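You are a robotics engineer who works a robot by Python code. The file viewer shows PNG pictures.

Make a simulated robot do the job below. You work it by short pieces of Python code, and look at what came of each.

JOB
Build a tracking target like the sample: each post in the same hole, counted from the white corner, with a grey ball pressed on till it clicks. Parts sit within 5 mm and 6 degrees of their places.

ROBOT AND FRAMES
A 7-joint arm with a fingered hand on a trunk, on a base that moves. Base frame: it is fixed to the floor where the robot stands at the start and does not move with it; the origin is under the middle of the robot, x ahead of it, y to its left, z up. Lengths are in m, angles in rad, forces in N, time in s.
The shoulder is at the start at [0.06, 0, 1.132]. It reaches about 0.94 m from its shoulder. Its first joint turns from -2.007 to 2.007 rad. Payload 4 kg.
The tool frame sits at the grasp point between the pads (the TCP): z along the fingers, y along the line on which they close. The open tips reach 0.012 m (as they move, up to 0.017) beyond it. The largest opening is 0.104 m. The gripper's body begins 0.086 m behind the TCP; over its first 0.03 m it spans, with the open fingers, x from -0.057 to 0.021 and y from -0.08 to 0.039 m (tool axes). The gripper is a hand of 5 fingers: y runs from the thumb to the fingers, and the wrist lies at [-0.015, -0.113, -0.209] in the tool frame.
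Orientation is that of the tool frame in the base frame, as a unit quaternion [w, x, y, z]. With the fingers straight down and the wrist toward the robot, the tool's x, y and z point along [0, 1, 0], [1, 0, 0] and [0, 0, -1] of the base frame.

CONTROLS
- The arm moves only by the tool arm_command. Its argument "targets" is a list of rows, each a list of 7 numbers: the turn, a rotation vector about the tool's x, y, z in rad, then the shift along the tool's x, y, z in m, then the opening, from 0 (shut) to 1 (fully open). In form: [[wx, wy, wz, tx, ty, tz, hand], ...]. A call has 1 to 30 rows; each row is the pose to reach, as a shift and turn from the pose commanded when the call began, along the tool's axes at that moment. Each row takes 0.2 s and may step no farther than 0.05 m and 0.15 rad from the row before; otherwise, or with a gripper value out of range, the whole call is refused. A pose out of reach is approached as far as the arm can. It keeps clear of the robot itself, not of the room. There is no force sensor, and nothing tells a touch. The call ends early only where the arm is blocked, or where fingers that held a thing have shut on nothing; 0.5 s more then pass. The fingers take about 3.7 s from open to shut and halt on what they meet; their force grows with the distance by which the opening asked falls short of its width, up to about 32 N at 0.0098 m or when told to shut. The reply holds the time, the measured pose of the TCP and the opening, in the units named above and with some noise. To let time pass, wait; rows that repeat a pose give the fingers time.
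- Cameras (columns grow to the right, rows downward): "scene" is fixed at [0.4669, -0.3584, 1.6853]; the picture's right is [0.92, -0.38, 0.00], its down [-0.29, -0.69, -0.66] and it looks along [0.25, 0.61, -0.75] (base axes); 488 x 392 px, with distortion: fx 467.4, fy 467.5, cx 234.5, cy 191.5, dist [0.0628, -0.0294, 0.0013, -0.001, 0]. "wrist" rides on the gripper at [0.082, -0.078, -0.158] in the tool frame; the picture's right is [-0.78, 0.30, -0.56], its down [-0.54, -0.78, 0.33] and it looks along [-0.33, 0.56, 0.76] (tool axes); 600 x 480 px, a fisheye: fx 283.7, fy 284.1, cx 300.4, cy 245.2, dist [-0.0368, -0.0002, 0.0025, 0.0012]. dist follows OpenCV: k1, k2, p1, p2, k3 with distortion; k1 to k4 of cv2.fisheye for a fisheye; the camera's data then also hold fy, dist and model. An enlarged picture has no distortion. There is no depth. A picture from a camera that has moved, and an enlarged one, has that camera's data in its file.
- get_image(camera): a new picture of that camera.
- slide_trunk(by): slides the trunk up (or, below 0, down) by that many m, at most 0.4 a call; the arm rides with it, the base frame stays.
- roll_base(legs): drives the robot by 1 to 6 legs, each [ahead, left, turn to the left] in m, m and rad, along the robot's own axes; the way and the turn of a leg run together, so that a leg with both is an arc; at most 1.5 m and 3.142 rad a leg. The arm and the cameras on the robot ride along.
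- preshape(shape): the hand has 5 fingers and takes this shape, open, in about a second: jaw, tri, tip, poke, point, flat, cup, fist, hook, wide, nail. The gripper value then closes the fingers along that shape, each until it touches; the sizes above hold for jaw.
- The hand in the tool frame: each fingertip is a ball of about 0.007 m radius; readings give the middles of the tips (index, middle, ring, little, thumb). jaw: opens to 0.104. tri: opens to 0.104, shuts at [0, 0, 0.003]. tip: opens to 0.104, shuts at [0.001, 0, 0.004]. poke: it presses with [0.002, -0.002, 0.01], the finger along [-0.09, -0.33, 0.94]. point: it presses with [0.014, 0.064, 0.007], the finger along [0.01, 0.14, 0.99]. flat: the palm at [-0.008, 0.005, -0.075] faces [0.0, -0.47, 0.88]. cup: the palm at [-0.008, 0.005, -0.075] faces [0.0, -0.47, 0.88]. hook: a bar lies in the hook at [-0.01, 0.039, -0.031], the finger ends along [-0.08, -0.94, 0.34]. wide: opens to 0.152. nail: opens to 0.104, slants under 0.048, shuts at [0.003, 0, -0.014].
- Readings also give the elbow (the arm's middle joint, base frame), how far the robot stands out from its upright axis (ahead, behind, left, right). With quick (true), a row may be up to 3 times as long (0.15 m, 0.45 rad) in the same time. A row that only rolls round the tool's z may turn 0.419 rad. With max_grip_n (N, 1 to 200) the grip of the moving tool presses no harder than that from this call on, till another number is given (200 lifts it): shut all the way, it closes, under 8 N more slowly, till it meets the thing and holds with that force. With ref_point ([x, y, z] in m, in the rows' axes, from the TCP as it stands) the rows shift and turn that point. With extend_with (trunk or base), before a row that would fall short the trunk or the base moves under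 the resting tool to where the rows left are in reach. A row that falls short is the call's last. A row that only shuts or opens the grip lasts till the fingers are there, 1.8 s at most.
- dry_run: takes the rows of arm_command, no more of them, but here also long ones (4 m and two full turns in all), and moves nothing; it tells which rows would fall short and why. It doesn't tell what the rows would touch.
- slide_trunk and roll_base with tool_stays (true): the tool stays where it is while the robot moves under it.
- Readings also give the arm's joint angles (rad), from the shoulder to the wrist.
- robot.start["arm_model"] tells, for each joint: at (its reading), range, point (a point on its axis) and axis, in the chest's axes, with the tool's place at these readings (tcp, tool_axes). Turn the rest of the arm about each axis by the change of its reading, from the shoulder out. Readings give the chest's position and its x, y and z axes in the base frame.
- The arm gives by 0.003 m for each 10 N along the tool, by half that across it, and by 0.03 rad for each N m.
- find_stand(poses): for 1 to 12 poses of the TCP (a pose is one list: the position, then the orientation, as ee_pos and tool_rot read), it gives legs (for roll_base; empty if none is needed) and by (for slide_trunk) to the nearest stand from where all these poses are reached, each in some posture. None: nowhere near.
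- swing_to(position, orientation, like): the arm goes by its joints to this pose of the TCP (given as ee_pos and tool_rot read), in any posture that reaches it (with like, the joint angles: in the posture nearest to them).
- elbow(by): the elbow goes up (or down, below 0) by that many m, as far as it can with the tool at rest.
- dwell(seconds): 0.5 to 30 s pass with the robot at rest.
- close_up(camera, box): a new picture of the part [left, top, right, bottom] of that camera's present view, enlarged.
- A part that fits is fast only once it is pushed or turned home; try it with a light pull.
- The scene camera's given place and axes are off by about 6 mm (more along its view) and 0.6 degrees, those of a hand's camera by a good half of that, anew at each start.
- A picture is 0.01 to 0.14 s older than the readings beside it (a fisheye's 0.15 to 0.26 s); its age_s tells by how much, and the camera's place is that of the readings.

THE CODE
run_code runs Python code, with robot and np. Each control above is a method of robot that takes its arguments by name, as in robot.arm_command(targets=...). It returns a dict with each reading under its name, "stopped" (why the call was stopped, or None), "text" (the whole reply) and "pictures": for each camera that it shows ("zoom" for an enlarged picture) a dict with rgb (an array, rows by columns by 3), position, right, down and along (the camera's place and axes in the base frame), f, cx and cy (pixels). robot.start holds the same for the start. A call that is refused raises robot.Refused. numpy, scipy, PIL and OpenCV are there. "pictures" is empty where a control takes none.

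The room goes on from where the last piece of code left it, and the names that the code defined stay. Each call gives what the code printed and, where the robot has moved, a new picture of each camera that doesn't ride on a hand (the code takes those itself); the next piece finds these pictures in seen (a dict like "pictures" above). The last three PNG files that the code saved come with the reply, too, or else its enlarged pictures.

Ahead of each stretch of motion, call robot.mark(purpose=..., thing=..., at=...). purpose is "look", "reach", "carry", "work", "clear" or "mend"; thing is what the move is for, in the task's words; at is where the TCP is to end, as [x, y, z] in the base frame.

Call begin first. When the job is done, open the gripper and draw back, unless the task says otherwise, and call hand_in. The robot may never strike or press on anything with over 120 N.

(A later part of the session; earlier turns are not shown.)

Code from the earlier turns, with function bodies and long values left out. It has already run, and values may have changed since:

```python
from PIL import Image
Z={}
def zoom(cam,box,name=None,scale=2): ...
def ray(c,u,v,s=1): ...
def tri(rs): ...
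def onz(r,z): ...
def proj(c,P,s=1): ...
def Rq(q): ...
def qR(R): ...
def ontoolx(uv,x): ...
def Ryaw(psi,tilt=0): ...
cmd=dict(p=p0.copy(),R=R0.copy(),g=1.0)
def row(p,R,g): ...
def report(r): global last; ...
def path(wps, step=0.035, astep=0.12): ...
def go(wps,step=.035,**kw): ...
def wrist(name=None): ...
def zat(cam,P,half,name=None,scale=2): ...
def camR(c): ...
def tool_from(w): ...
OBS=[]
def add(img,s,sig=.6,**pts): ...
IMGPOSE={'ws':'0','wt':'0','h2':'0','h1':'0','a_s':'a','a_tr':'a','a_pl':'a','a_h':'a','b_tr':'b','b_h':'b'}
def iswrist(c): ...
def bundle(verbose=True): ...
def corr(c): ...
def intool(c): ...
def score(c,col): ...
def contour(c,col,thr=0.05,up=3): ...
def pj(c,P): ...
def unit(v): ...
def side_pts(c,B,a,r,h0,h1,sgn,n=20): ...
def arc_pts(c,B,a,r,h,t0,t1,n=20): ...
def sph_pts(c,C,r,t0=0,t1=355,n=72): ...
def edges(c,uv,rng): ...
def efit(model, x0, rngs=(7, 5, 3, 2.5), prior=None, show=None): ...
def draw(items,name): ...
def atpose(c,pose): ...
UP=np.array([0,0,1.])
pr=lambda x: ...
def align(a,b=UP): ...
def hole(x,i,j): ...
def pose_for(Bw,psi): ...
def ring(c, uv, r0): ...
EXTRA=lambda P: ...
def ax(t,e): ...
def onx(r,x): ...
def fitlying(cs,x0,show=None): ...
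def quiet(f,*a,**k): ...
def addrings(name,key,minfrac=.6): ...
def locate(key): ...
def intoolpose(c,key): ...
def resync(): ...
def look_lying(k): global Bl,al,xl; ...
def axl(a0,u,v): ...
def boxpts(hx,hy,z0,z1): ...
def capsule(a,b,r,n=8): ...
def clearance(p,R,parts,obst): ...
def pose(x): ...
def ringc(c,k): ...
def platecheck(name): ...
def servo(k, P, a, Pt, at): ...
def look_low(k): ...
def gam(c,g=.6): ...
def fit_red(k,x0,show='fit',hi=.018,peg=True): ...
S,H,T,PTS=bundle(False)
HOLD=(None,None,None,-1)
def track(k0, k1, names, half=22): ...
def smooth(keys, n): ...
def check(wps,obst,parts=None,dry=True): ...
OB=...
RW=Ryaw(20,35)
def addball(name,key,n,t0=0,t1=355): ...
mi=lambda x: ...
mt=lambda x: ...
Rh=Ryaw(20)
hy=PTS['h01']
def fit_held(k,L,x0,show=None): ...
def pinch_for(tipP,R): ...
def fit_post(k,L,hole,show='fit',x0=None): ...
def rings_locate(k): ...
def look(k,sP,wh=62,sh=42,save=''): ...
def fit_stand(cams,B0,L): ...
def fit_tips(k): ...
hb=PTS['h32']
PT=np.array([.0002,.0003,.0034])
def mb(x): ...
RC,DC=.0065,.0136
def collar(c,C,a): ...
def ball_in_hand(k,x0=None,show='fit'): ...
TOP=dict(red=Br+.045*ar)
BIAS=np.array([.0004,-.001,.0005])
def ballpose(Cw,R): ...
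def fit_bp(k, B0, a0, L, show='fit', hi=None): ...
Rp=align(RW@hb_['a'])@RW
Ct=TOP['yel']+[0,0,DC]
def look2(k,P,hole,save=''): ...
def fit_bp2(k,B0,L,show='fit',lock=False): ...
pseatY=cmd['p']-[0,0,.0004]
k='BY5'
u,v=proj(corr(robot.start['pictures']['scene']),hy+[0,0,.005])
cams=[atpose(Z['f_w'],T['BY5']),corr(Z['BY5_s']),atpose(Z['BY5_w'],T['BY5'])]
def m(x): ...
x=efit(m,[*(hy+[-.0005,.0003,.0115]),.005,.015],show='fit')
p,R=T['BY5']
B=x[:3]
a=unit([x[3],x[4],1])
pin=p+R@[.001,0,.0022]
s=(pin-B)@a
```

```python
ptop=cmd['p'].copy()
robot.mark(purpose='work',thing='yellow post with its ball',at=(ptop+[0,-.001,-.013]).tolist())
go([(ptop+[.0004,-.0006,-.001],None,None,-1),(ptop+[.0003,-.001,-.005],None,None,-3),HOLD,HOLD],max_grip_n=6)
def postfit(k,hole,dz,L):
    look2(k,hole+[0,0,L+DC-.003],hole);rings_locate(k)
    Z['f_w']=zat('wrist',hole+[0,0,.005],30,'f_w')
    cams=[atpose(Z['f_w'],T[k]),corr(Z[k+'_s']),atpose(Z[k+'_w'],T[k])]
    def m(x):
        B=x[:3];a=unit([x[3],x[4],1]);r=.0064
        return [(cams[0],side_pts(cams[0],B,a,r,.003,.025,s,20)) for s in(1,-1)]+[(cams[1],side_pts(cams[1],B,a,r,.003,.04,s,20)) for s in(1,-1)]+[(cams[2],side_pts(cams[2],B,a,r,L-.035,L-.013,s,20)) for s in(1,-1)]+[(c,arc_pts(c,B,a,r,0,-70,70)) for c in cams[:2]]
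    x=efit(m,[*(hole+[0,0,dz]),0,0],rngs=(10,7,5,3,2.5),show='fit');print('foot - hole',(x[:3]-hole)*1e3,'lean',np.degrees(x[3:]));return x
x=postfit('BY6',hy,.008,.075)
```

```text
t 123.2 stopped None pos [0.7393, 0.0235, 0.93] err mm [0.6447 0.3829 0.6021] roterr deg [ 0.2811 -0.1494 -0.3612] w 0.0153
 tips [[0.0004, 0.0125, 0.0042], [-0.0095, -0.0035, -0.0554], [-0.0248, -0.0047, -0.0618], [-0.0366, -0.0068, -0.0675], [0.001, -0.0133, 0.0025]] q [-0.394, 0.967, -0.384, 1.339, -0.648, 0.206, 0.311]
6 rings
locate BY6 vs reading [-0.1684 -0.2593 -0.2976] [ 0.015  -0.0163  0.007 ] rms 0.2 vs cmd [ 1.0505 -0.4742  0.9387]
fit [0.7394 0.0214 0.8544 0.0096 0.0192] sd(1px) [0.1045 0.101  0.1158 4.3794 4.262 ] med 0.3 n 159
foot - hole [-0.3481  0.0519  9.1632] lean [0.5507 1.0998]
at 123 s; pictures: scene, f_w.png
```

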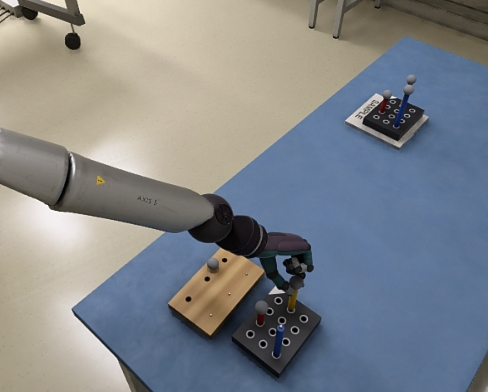

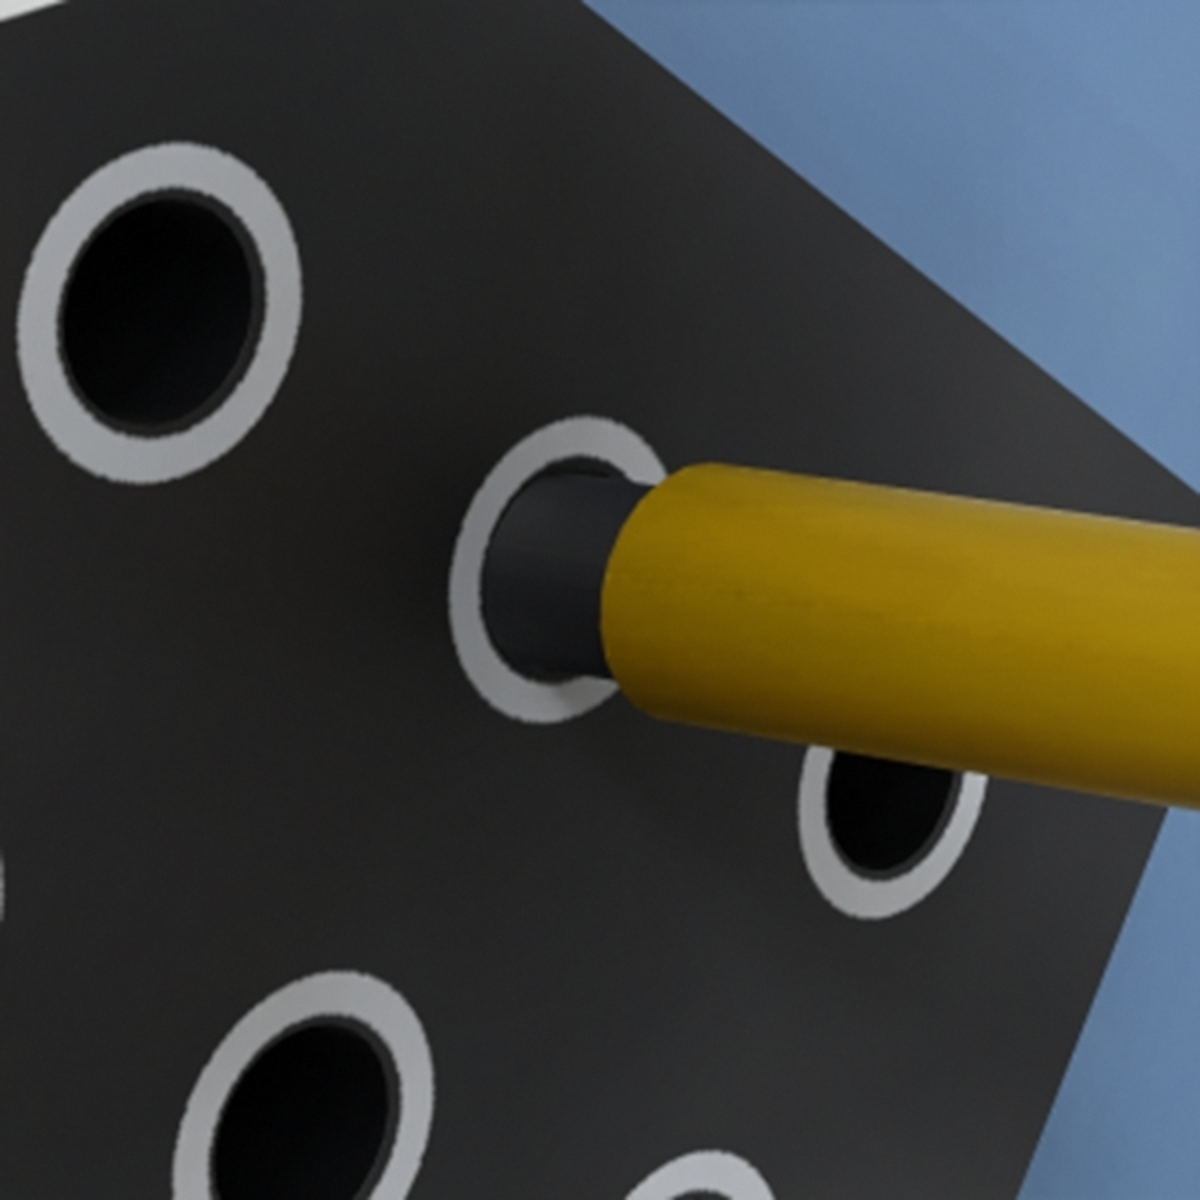

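```python
p1=cmd['p']+[-.0004,-.0012,0]
go([(p1-[0,0,.003],None,None,-1),(p1-[0,0,.0098],None,None,-3),HOLD,HOLD])
x=postfit('BY7',hy,.0005,.075)
Image.fromarray(Z['BY7_w']['rgb']).resize((1000,1000),Image.BICUBIC).save('a.png')
Image.fromarray(Z['BY7_s']['rgb']).resize((976,784),Image.BICUBIC).save('b.png')
```

```text
t 124.5 stopped None pos [0.7388, 0.0224, 0.9204] err mm [0.5447 0.4829 0.8021] roterr deg [ 0.2761 -0.1004 -0.2093] w 0.0154
 tips [[0.0004, 0.0125, 0.0042], [-0.0089, -0.0028, -0.0548], [-0.0245, -0.0063, -0.0613], [-0.0354, -0.0069, -0.0664], [0.0003, -0.0132, 0.0015]] q [-0.408, 0.988, -0.408, 1.342, -0.644, 0.182, 0.33]
6 rings
locate BY7 vs reading [-1.0023 -0.068  -0.2232] [ 0.0101 -0.0347 -0.0455] rms 0.31 vs cmd [ 0.3507 -0.3471  0.6647]
fit [ 0.7393  0.0212  0.8452 -0.0041  0.0084] sd(1px) [0.09   0.0858 0.0991 4.0906 4.1207] med 0.27 n 159
foot - hole [-0.4734 -0.1114 -0.0197] lean [-0.2361  0.4804]
at 125 s; pictures: scene, f_w.png, a.png, b.png
```

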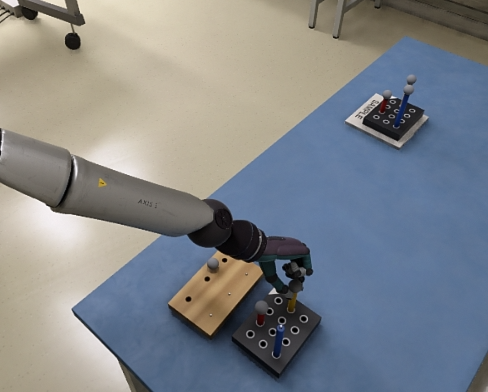

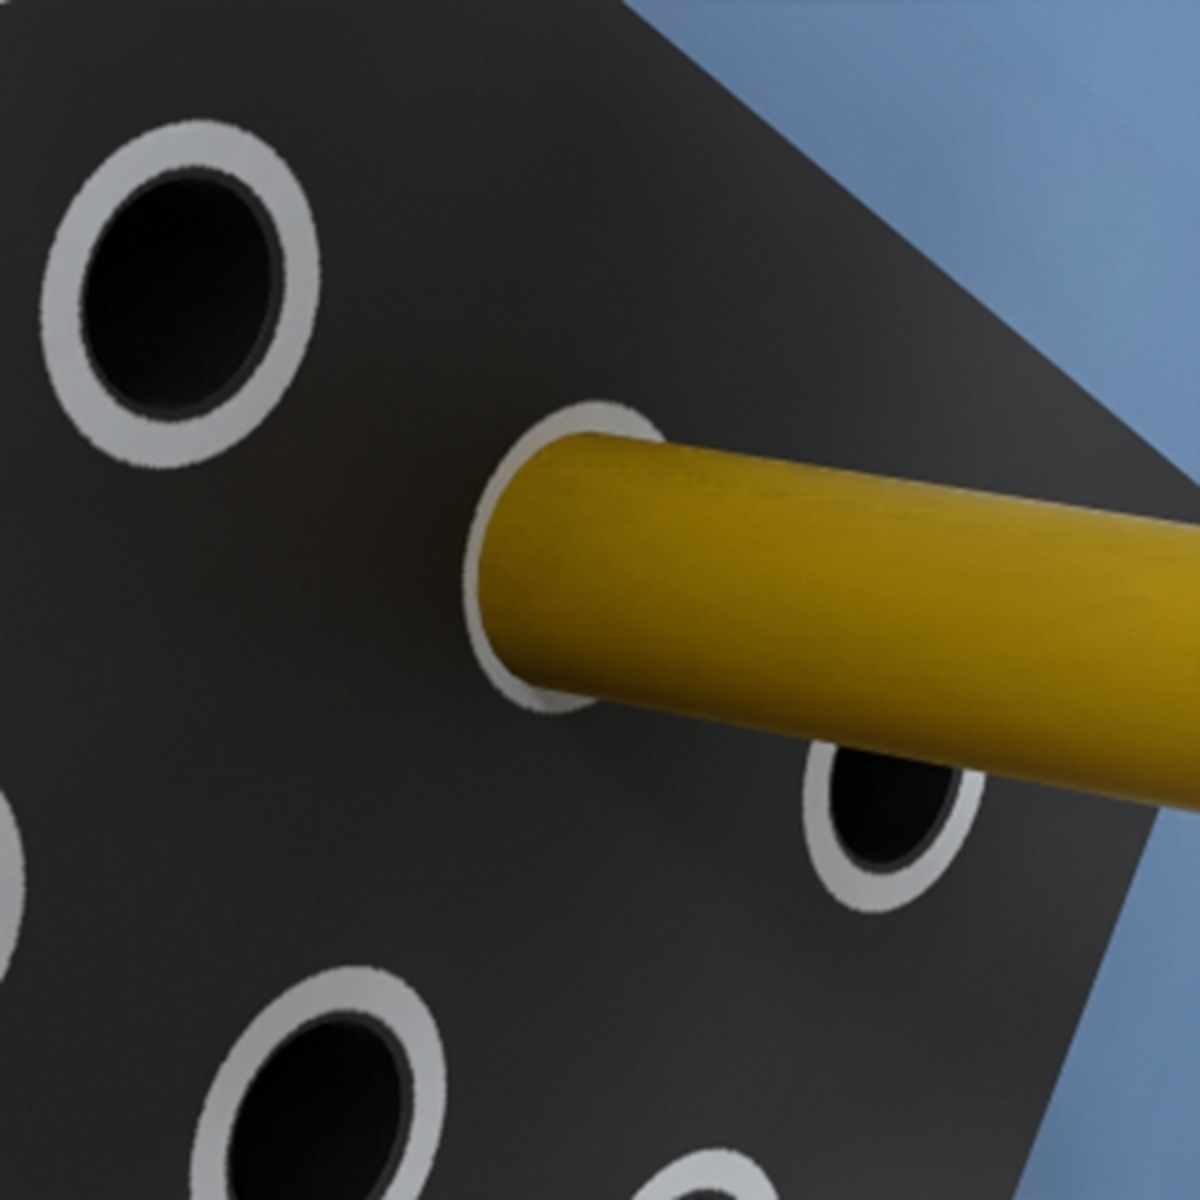

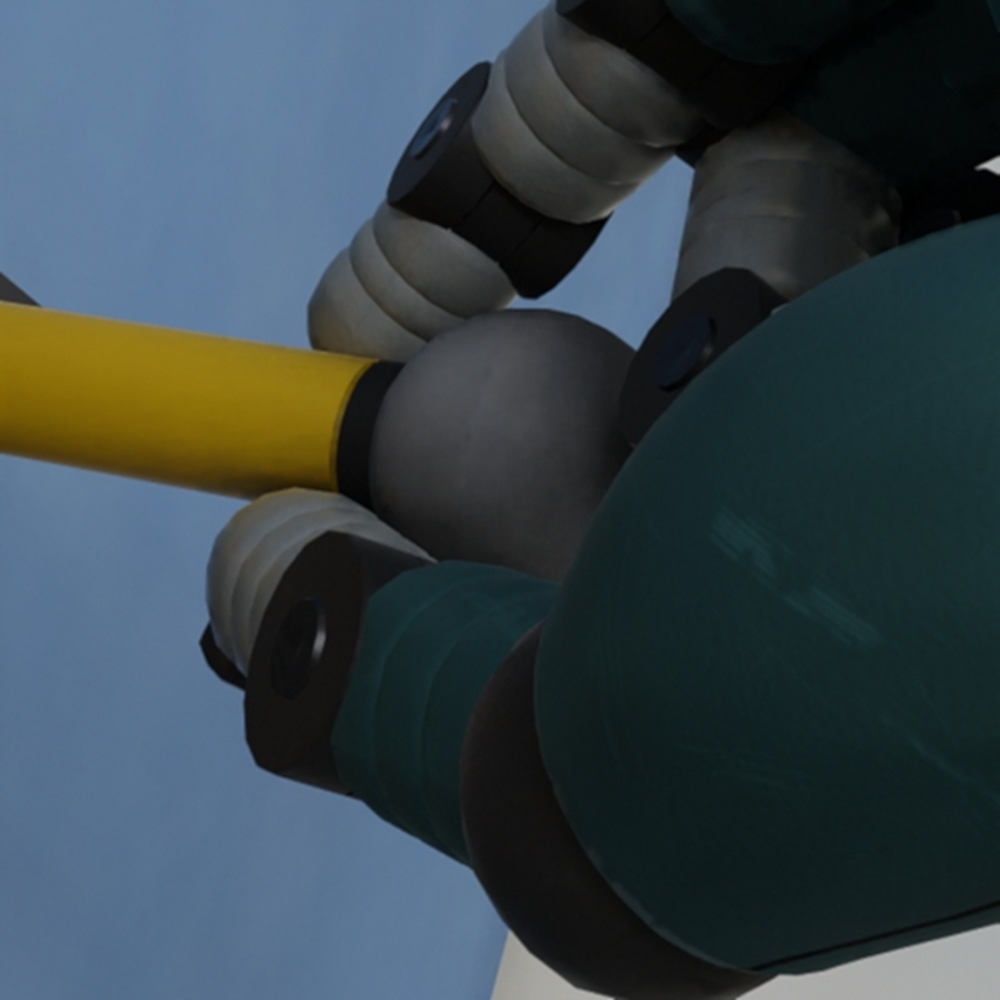

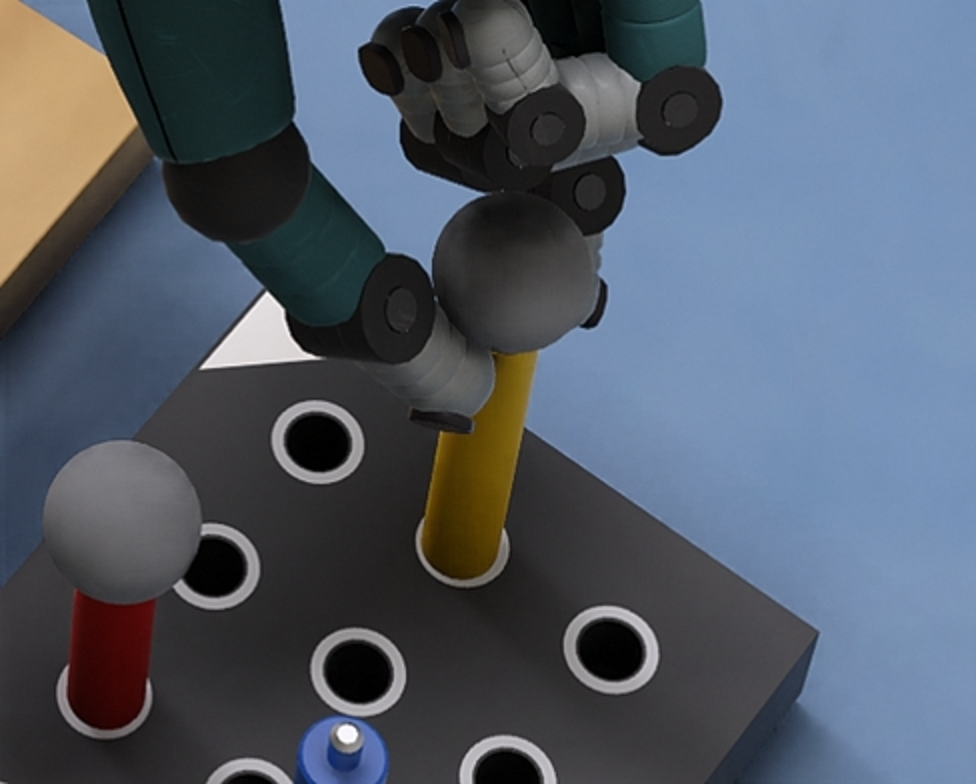

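```python
def ray_x(img,u,v,s,x0):
    c=intool(Z[img]);d_=c['along']+c['right']*((u+.5)/s-.5-c['cx'])/c['f']+c['down']*((v+.5)/s-.5-c['cy'])/c['f']
    return c['position']+d_*(x0-c['position'][0])/d_[0]
for x0 in(-.003,-.001): print(ray_x('BY7_w',684,352,1000/600,x0),ray_x('bB0_w',953,388,2,x0))
p,R=T['BY7'];print('ball in tool',R.T@(x[:3]+unit([x[3],x[4],1])*(.075+DC)-p))
```

```text
[-0.003   0.0017 -0.0348] [-0.003   0.0047 -0.0303]
[-0.001  -0.0001 -0.0377] [-0.001   0.0028 -0.0333]
ball in tool [-0.0075 -0.0002 -0.0112]
at 125 s; pictures: none, as the robot has not moved
```

```python
OB['yel']=(hy,.84,.934,.0125);OB.pop('B',None)
robot.mark(purpose='clear',thing='grey ball on yellow post',at=(cmd['p']+[-.004,.014,.018]).tolist())
go([(None,None,.29,-1)],max_grip_n=5)
pp=cmd['p']+cmd['R']@PT
C=PTS['A']-BIAS+[0,0,.0015]
w=smooth([(pp+[-.004,.012,.010],Rp,.34),(pp+[-.014,.04,.014],RW,.37),((pp+C)/2+[0,.008,.03],RW,.37),(C+[0,0,.024],RW,.37),(C,RW,.35)],15)
check(w,OB)
robot.mark(purpose='reach',thing='grey ball for blue post',at=w[-1][0].tolist())
go(w+[HOLD,HOLD])
k='bA0';look(k,PTS['A'],55,save='Wws')
c=corr(Z[k+'_W'])
print({n:(pj(c,PTS[n])[0]*2+.5).round(0) for n in ['c1','c2','c3','c4','pc2','pin1','pin2','wc']})
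```

```text
t 126.0 stopped None pos [0.7387, 0.0222, 0.92] err mm [0.4447 0.2829 0.4021] roterr deg [ 0.2761 -0.1004 -0.2093] w 0.03
 tips [[0.0001, 0.0218, 0.0042], [-0.0074, -0.0026, -0.0489], [-0.0251, -0.0056, -0.0561], [-0.0359, -0.0088, -0.0619], [-0.0003, -0.0231, 0.0027]] q [-0.407, 0.988, -0.407, 1.342, -0.644, 0.183, 0.33]
{'A': (0, 14), 'red': (19, 0), 'yel': (0, 0), 'blue': (57, 0), 'table': (24, 14)}
max step 0.028450692101495565 0.026521669175659877
every row is in reach
t 129.5 stopped None pos [0.632, 0.1727, 0.8603] err mm [ 0.7262 -1.0743  1.0545] roterr deg [-0.1942  0.085  -0.3945] w 0.0371
 tips [[-0.0004, 0.0256, 0.0044], [-0.0073, -0.0031, -0.0475], [-0.0251, -0.0068, -0.0553], [-0.0359, -0.0081, -0.0617], [0.0004, -0.0268, 0.0026]] q [-1.03, 1.166, -0.778, 1.567, -0.482, 0.113, 0.738]
{'c1': array([ 428., 1436.]), 'c2': array([ 741., 1287.]), 'c3': array([889., 580.]), 'c4': array([749., 380.]), 'pc2': array([ 823., 1165.]), 'pin1': array([855., 651.]), 'pin2': array([807., 873.]), 'wc': array([921., 677.])}
at 130 s; pictures: scene, bA0_W.png, bA0_w.png, bA0_s.png
```

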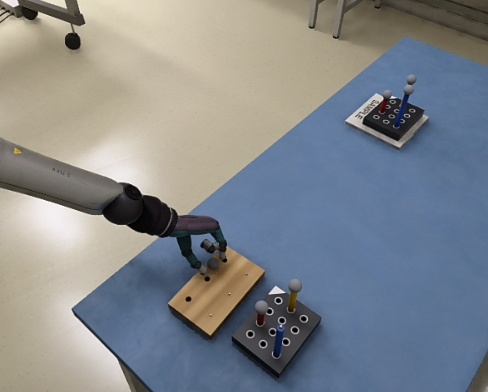

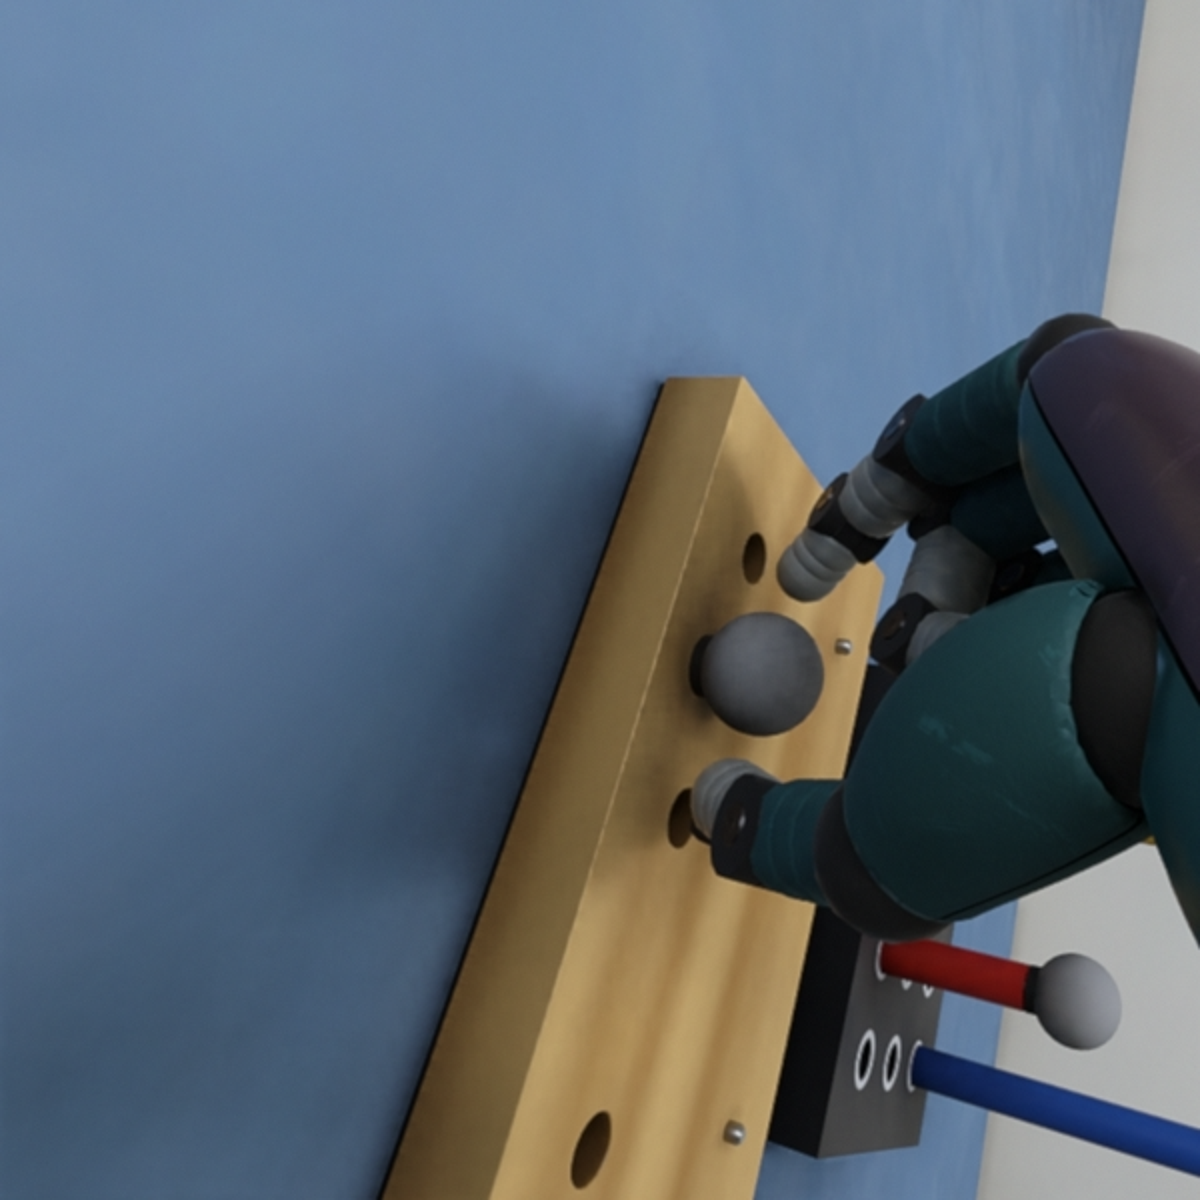

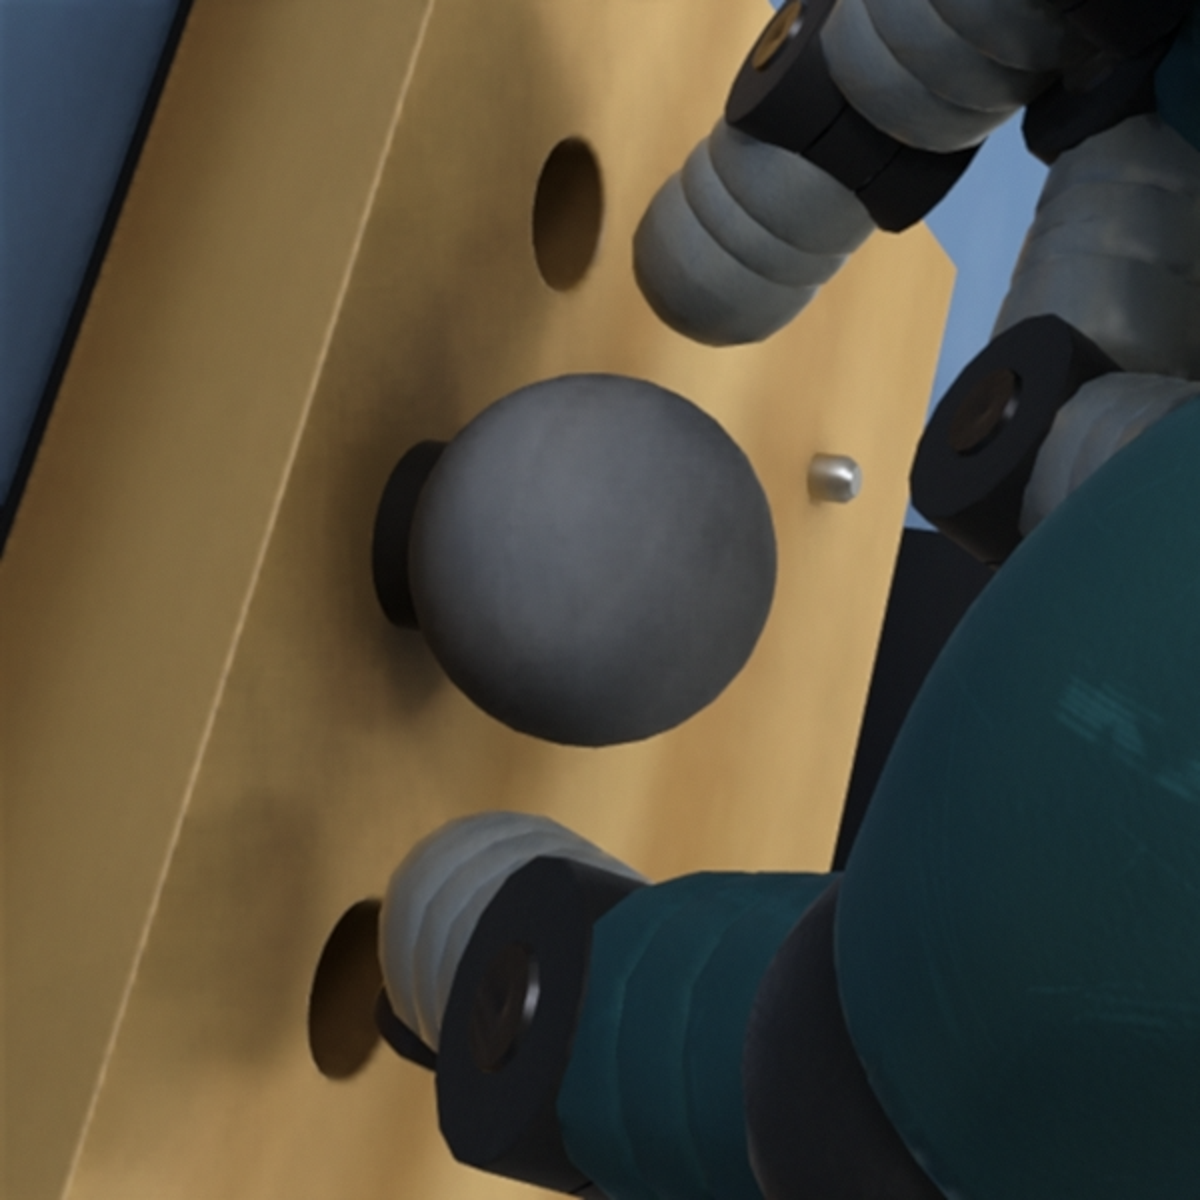

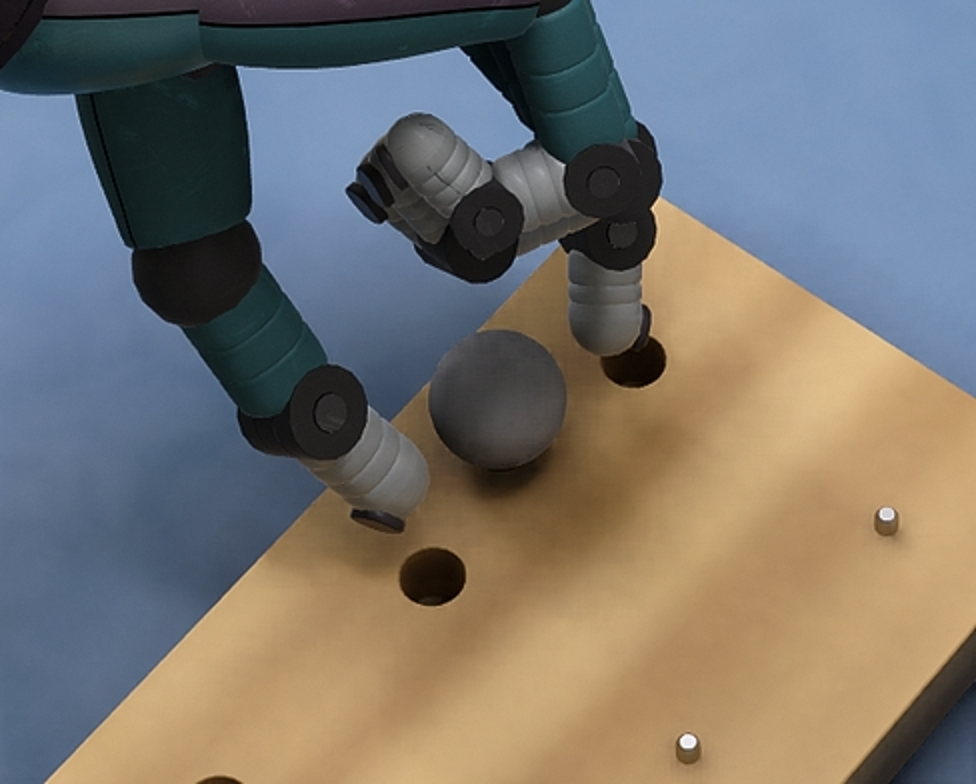

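```python
print([o for o in OBS if o[0].startswith(k+'_')])
add(k+'_W',2,.5,c4=(742,376),c3=(884,575),h30=(864,1060),h31=(892,1063),pc2=(818,1158))
locate(k)
addball(k+'_w',k,'A',-130,130)
locate(k)
xi,xt,dr=fit_tips(k);draw(dr,'fit')
p,R=T[k]
print('ball - mid tips (Rh)',Rh.T@(PTS['A']-(xi+xt)/2)*1e3,'ball - PT',Rh.T@(PTS['A']-(p+R@PT))*1e3)
```

```text
[]
locate bA0 vs reading [-0.5154 -0.8108  1.7159] [-0.0336 -0.0178 -0.025 ] rms 0.77 vs cmd [ 0.552  -1.6327  1.0384]
bA0_w A [ 0.1903 -0.3041 12.4425]
locate bA0 vs reading [-0.3733 -0.6992  1.3995] [-0.1176 -0.0749 -0.0853] rms 0.84 vs cmd [ 0.6941 -1.5211  0.7221]
index [0.0003 0.0256 0.0034] thumb [-0.0002 -0.026   0.003 ]
ball - mid tips (Rh) [0.5737 0.4327 1.958 ] ball - PT [ 0.6024 -0.075   1.7273]
at 130 s; pictures: fit.png
```

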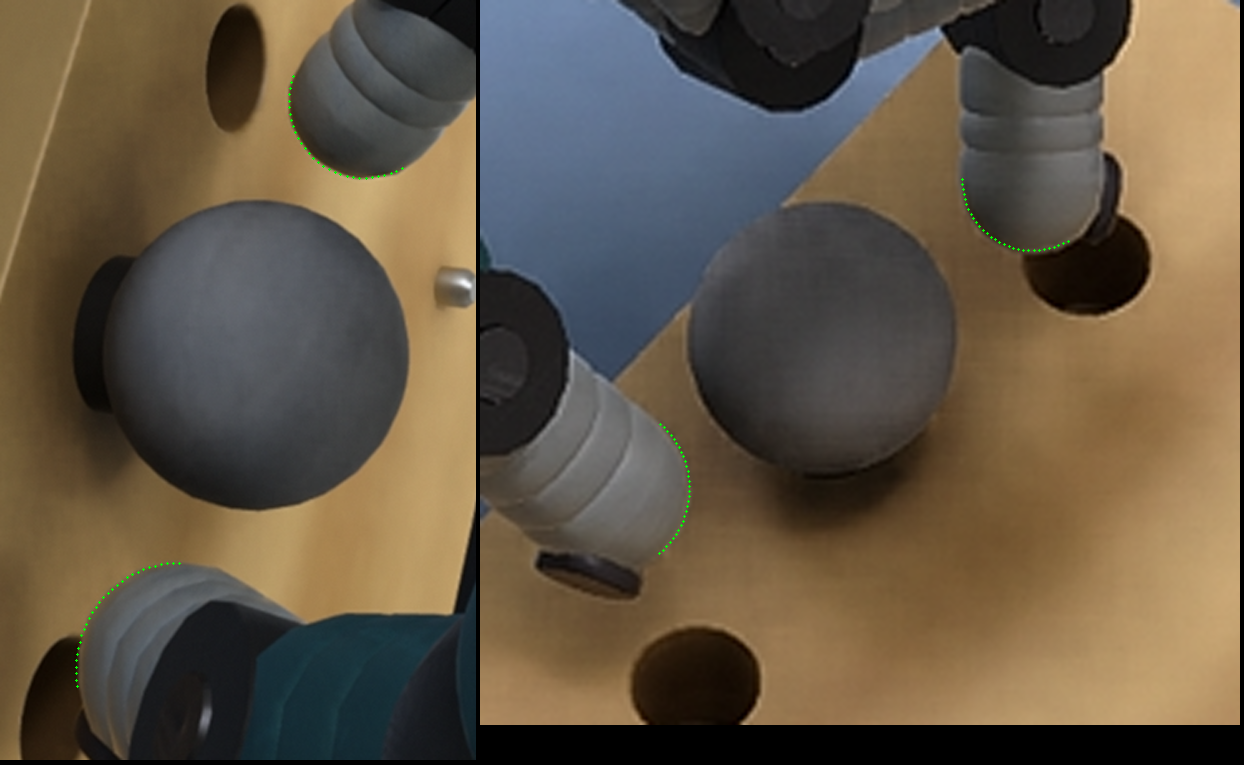

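```python
pg=cmd['p']+Rh@[.0006,.0001,.0008]
robot.mark(purpose='reach',thing='grey ball for blue post',at=pg.tolist())
go([(pg,None,.29,-2),HOLD,HOLD])
k='bA1';look(k,PTS['A'],55)
for kk in('bB0','bA0','bA1'):
    gam(Z[kk+'_w'],.7);ct=intool(Z[kk+'_w'])
    xx=quiet(efit,lambda x:[(ct,sph_pts(ct,x,.01247,-130,130 if kk!='bA1' else 80,90))],PT+RW.T@[0,0,-.001],rngs=(12,9,7,5,3,2.5))
    print(kk,'ball - PT (Rh)',Rh.T@RW@(xx-PT)*1e3)
```

```text
t 130.7 stopped None pos [0.6319, 0.1737, 0.8586] err mm [ 0.7375 -0.6723  0.1545] roterr deg [-0.0504  0.1599 -0.2338] w 0.0314
 tips [[-0.0001, 0.0222, 0.0041], [-0.0095, -0.004, -0.0471], [-0.0251, -0.0068, -0.0553], [-0.0363, -0.0082, -0.0624], [0.0007, -0.0231, 0.003]] q [-1.03, 1.168, -0.778, 1.566, -0.482, 0.113, 0.738]
bB0 ball - PT (Rh) [-0.8827 -0.4165  0.5247]
bA0 ball - PT (Rh) [-0.0029  0.2157  2.0169]
bA1 ball - PT (Rh) [-0.1905 -0.0878  0.1198]
at 131 s; pictures: scene, 504_zoom.png, 506_zoom.png, 507_zoom.png
```

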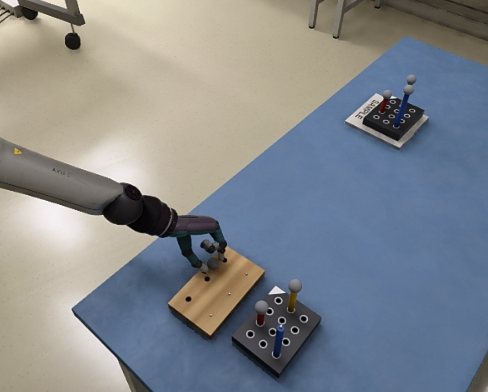

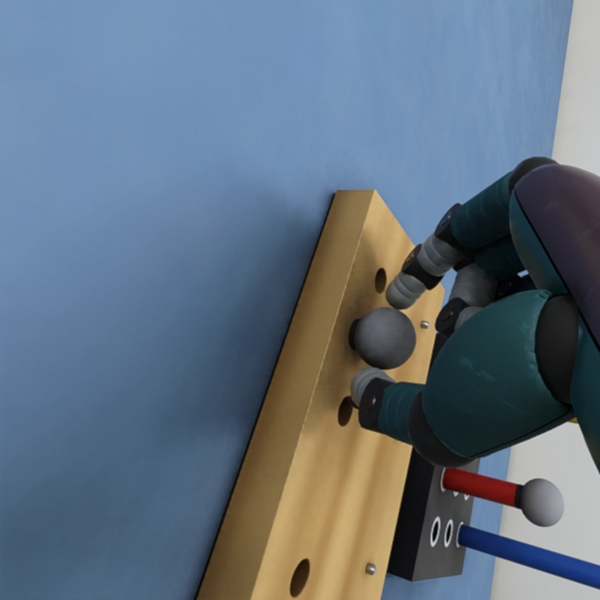

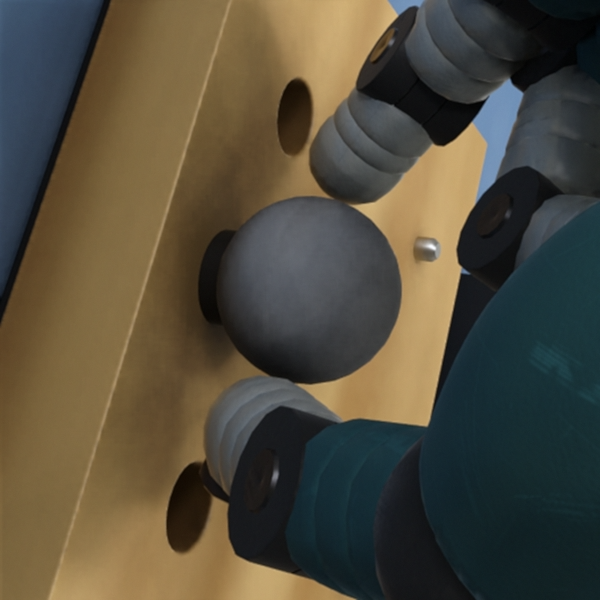

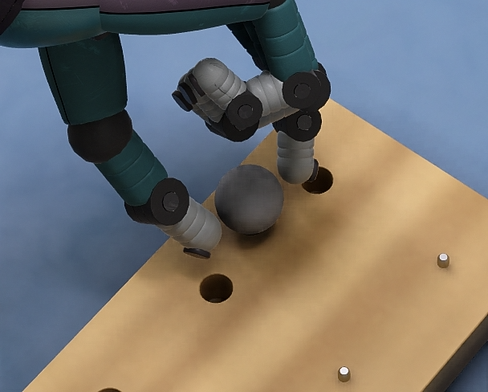

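```python
go([(None,None,0),HOLD],max_grip_n=5)
robot.mark(purpose='carry',thing='grey ball for blue post',at=(hb+[0,0,.105+DC+.003]).tolist())
go([(pg+[0,0,.005],None,None,-2),HOLD,HOLD])
k='bA2';look(k,PTS['A']+[0,0,.005],55);xc=ball_in_hand(k);print('ball - PT (Rh)',Rh.T@RW@(xc[:3]-PT)*1e3)
Z['sB']=zoom('scene',[235,275,330,375],'sB')
```

```text
t 132.4 stopped None pos [0.6319, 0.1736, 0.8586] err mm [ 0.7375 -0.7723  0.1545] roterr deg [-0.0504  0.1599 -0.2338] w 0.0224
 tips [[0.0006, 0.0174, 0.0036], [-0.0075, -0.003, -0.0541], [-0.025, -0.0066, -0.0621], [-0.0352, -0.0066, -0.0665], [-0.0003, -0.0183, 0.0035]] q [-1.03, 1.168, -0.778, 1.566, -0.482, 0.113, 0.738]
t 133.3 stopped None pos [0.6325, 0.1742, 0.8643] err mm [ 1.3375 -0.1723  0.8545] roterr deg [-0.1131  0.0703 -0.214 ] w 0.0211
 tips [[0.0006, 0.0174, 0.0036], [-0.0079, -0.0022, -0.0568], [-0.0249, -0.0048, -0.0642], [-0.0371, -0.0051, -0.0693], [-0.0003, -0.0183, 0.0035]] q [-1.028, 1.154, -0.775, 1.567, -0.485, 0.12, 0.731]
fit [-0.     -0.      0.0042 -0.0161 -0.0087] sd(1px) [ 0.1556  0.156   0.2802 18.7409 11.1484] med 0.16 n 136
tilt in hand deg [-0.9233 -0.5004]
ball - PT (Rh) [-0.5984 -0.304   0.4978]
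at 133 s; pictures: scene, fit.png, sB.png
```

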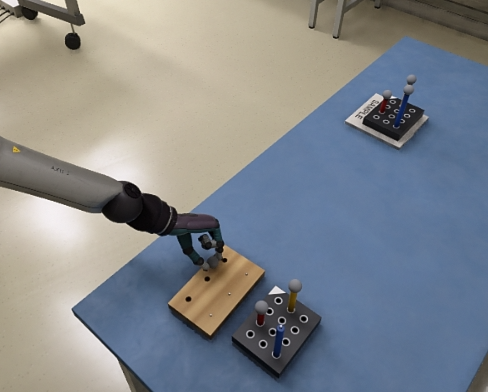

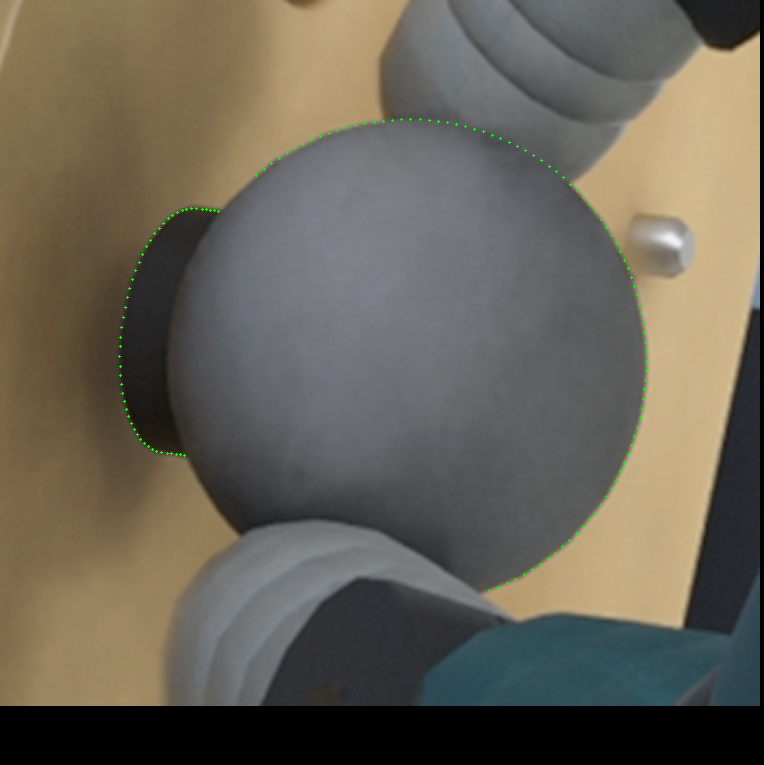

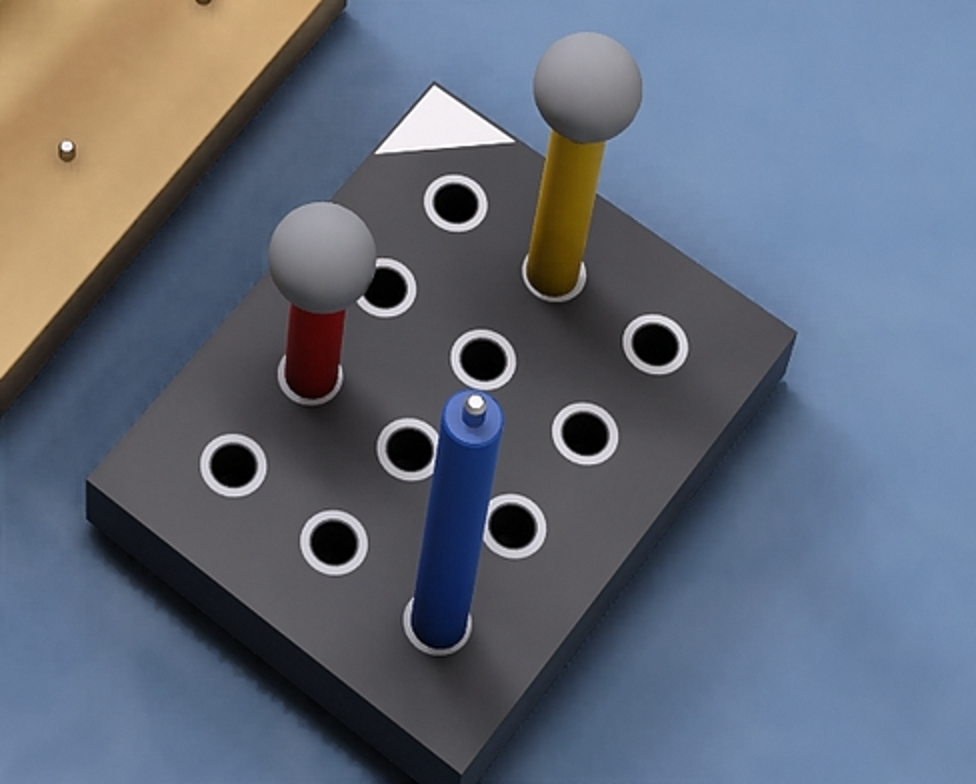

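```python
platecheck('sB')
hb_=dict(C=xc[:3].copy(),a=axl(RW.T@UP,xc[3]*.5,xc[4]));Rp=align(RW@hb_['a'])@RW
TOP['blue']=hb+[0,0,.105]
Ct=TOP['blue']+[0,0,DC];C0=cmd['p']+cmd['R']@PT
w=smooth([(C0+[0,0,.018],RW,0),(ballpose((C0+Ct)/2*[1,1,0]+[0,0,Ct[2]+.002],Rp),Rp,0),(ballpose(Ct+[-.001,.004,.023],Rp),Rp,0),(ballpose(Ct+[0,0,.0105],Rp),Rp,0)],18)
OB.pop('A',None);check(w,OB)
for q in w: print((q[0]+q[1]@hb_['C']).round(4))
```

```text
sB [('h00', array([-0.1, -0.2])), ('h02', array([-0.1,  0. ])), ('h11', array([-0.2, -0.1])), ('h12', array([-0.2,  0.1])), ('h21', array([-0.5, -0.1])), ('h22', array([0.1, 0. ])), ('h30', array([-0.3, -0.2])), ('h31', array([-0.1, -0.1]))]
{'red': (51, 10), 'yel': (49, 11), 'blue': (16, 17), 'table': (34, 0)}
max step 0.002611532337945642 0.026143183105799078
every row is in reach
[0.632  0.1721 0.8659]
[0.632  0.1721 0.8731]
[0.6321 0.1717 0.8819]
[0.633  0.1666 0.8932]
[0.6352 0.1558 0.9065]
[0.6383 0.1397 0.9212]
[0.6422 0.1197 0.936 ]
[0.6464 0.0977 0.9496]
[0.6506 0.0762 0.9604]
[0.6543 0.0569 0.9673]
[0.6584 0.0351 0.9729]
[0.6628 0.0119 0.9778]
[ 0.6668 -0.0095  0.9817]
[ 0.6701 -0.0267  0.9844]
[ 0.6724 -0.0382  0.9859]
[ 0.6736 -0.0435  0.9862]
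[ 0.6742 -0.0461  0.9807]
[ 0.6744 -0.047   0.9738]
at 133 s; pictures: scene
```

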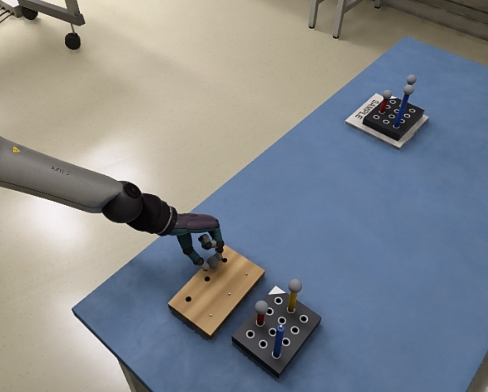

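```python
robot.mark(purpose='carry',thing='grey ball for blue post',at=(w[-1][0]-[0,0,.0105]).tolist())
go(w+[HOLD,HOLD])
k='BL0';look2(k,Ct+[0,0,-.003],hb+[0,0,.02],save='W');rings_locate(k);B,a,C,ab,d=fit_bp2(k,hb,.105)
```

```text
t 137.5 stopped None pos [0.675, -0.0465, 0.9781] err mm [ 1.4046 -1.7234  0.9133] roterr deg [ 0.1766 -0.3381 -0.2371] w 0.0198
 tips [[0.0006, 0.0174, 0.0036], [-0.0079, -0.0022, -0.0568], [-0.0249, -0.0048, -0.0642], [-0.0371, -0.0051, -0.0693], [-0.0003, -0.0183, 0.0035]] q [-0.459, 0.759, -0.581, 1.679, -0.689, -0.033, 0.328]
7 rings
locate BL0 vs reading [-1.3086 -0.68    1.2935] [-0.022   0.0173  0.0417] rms 0.49 vs cmd [ 0.0554 -0.3193  2.0471]
post lean [-0.106 -0.04 ] foot [ 0.3733 -0.1545] r 6.41 | ball lean [-0.737  -0.7876] | socket - post top mm [-0.0517  0.867  11.6594] | in tool [-0.0294  0.1851  4.6598]
at 137 s; pictures: scene, BL0_W.png, fit.png
```

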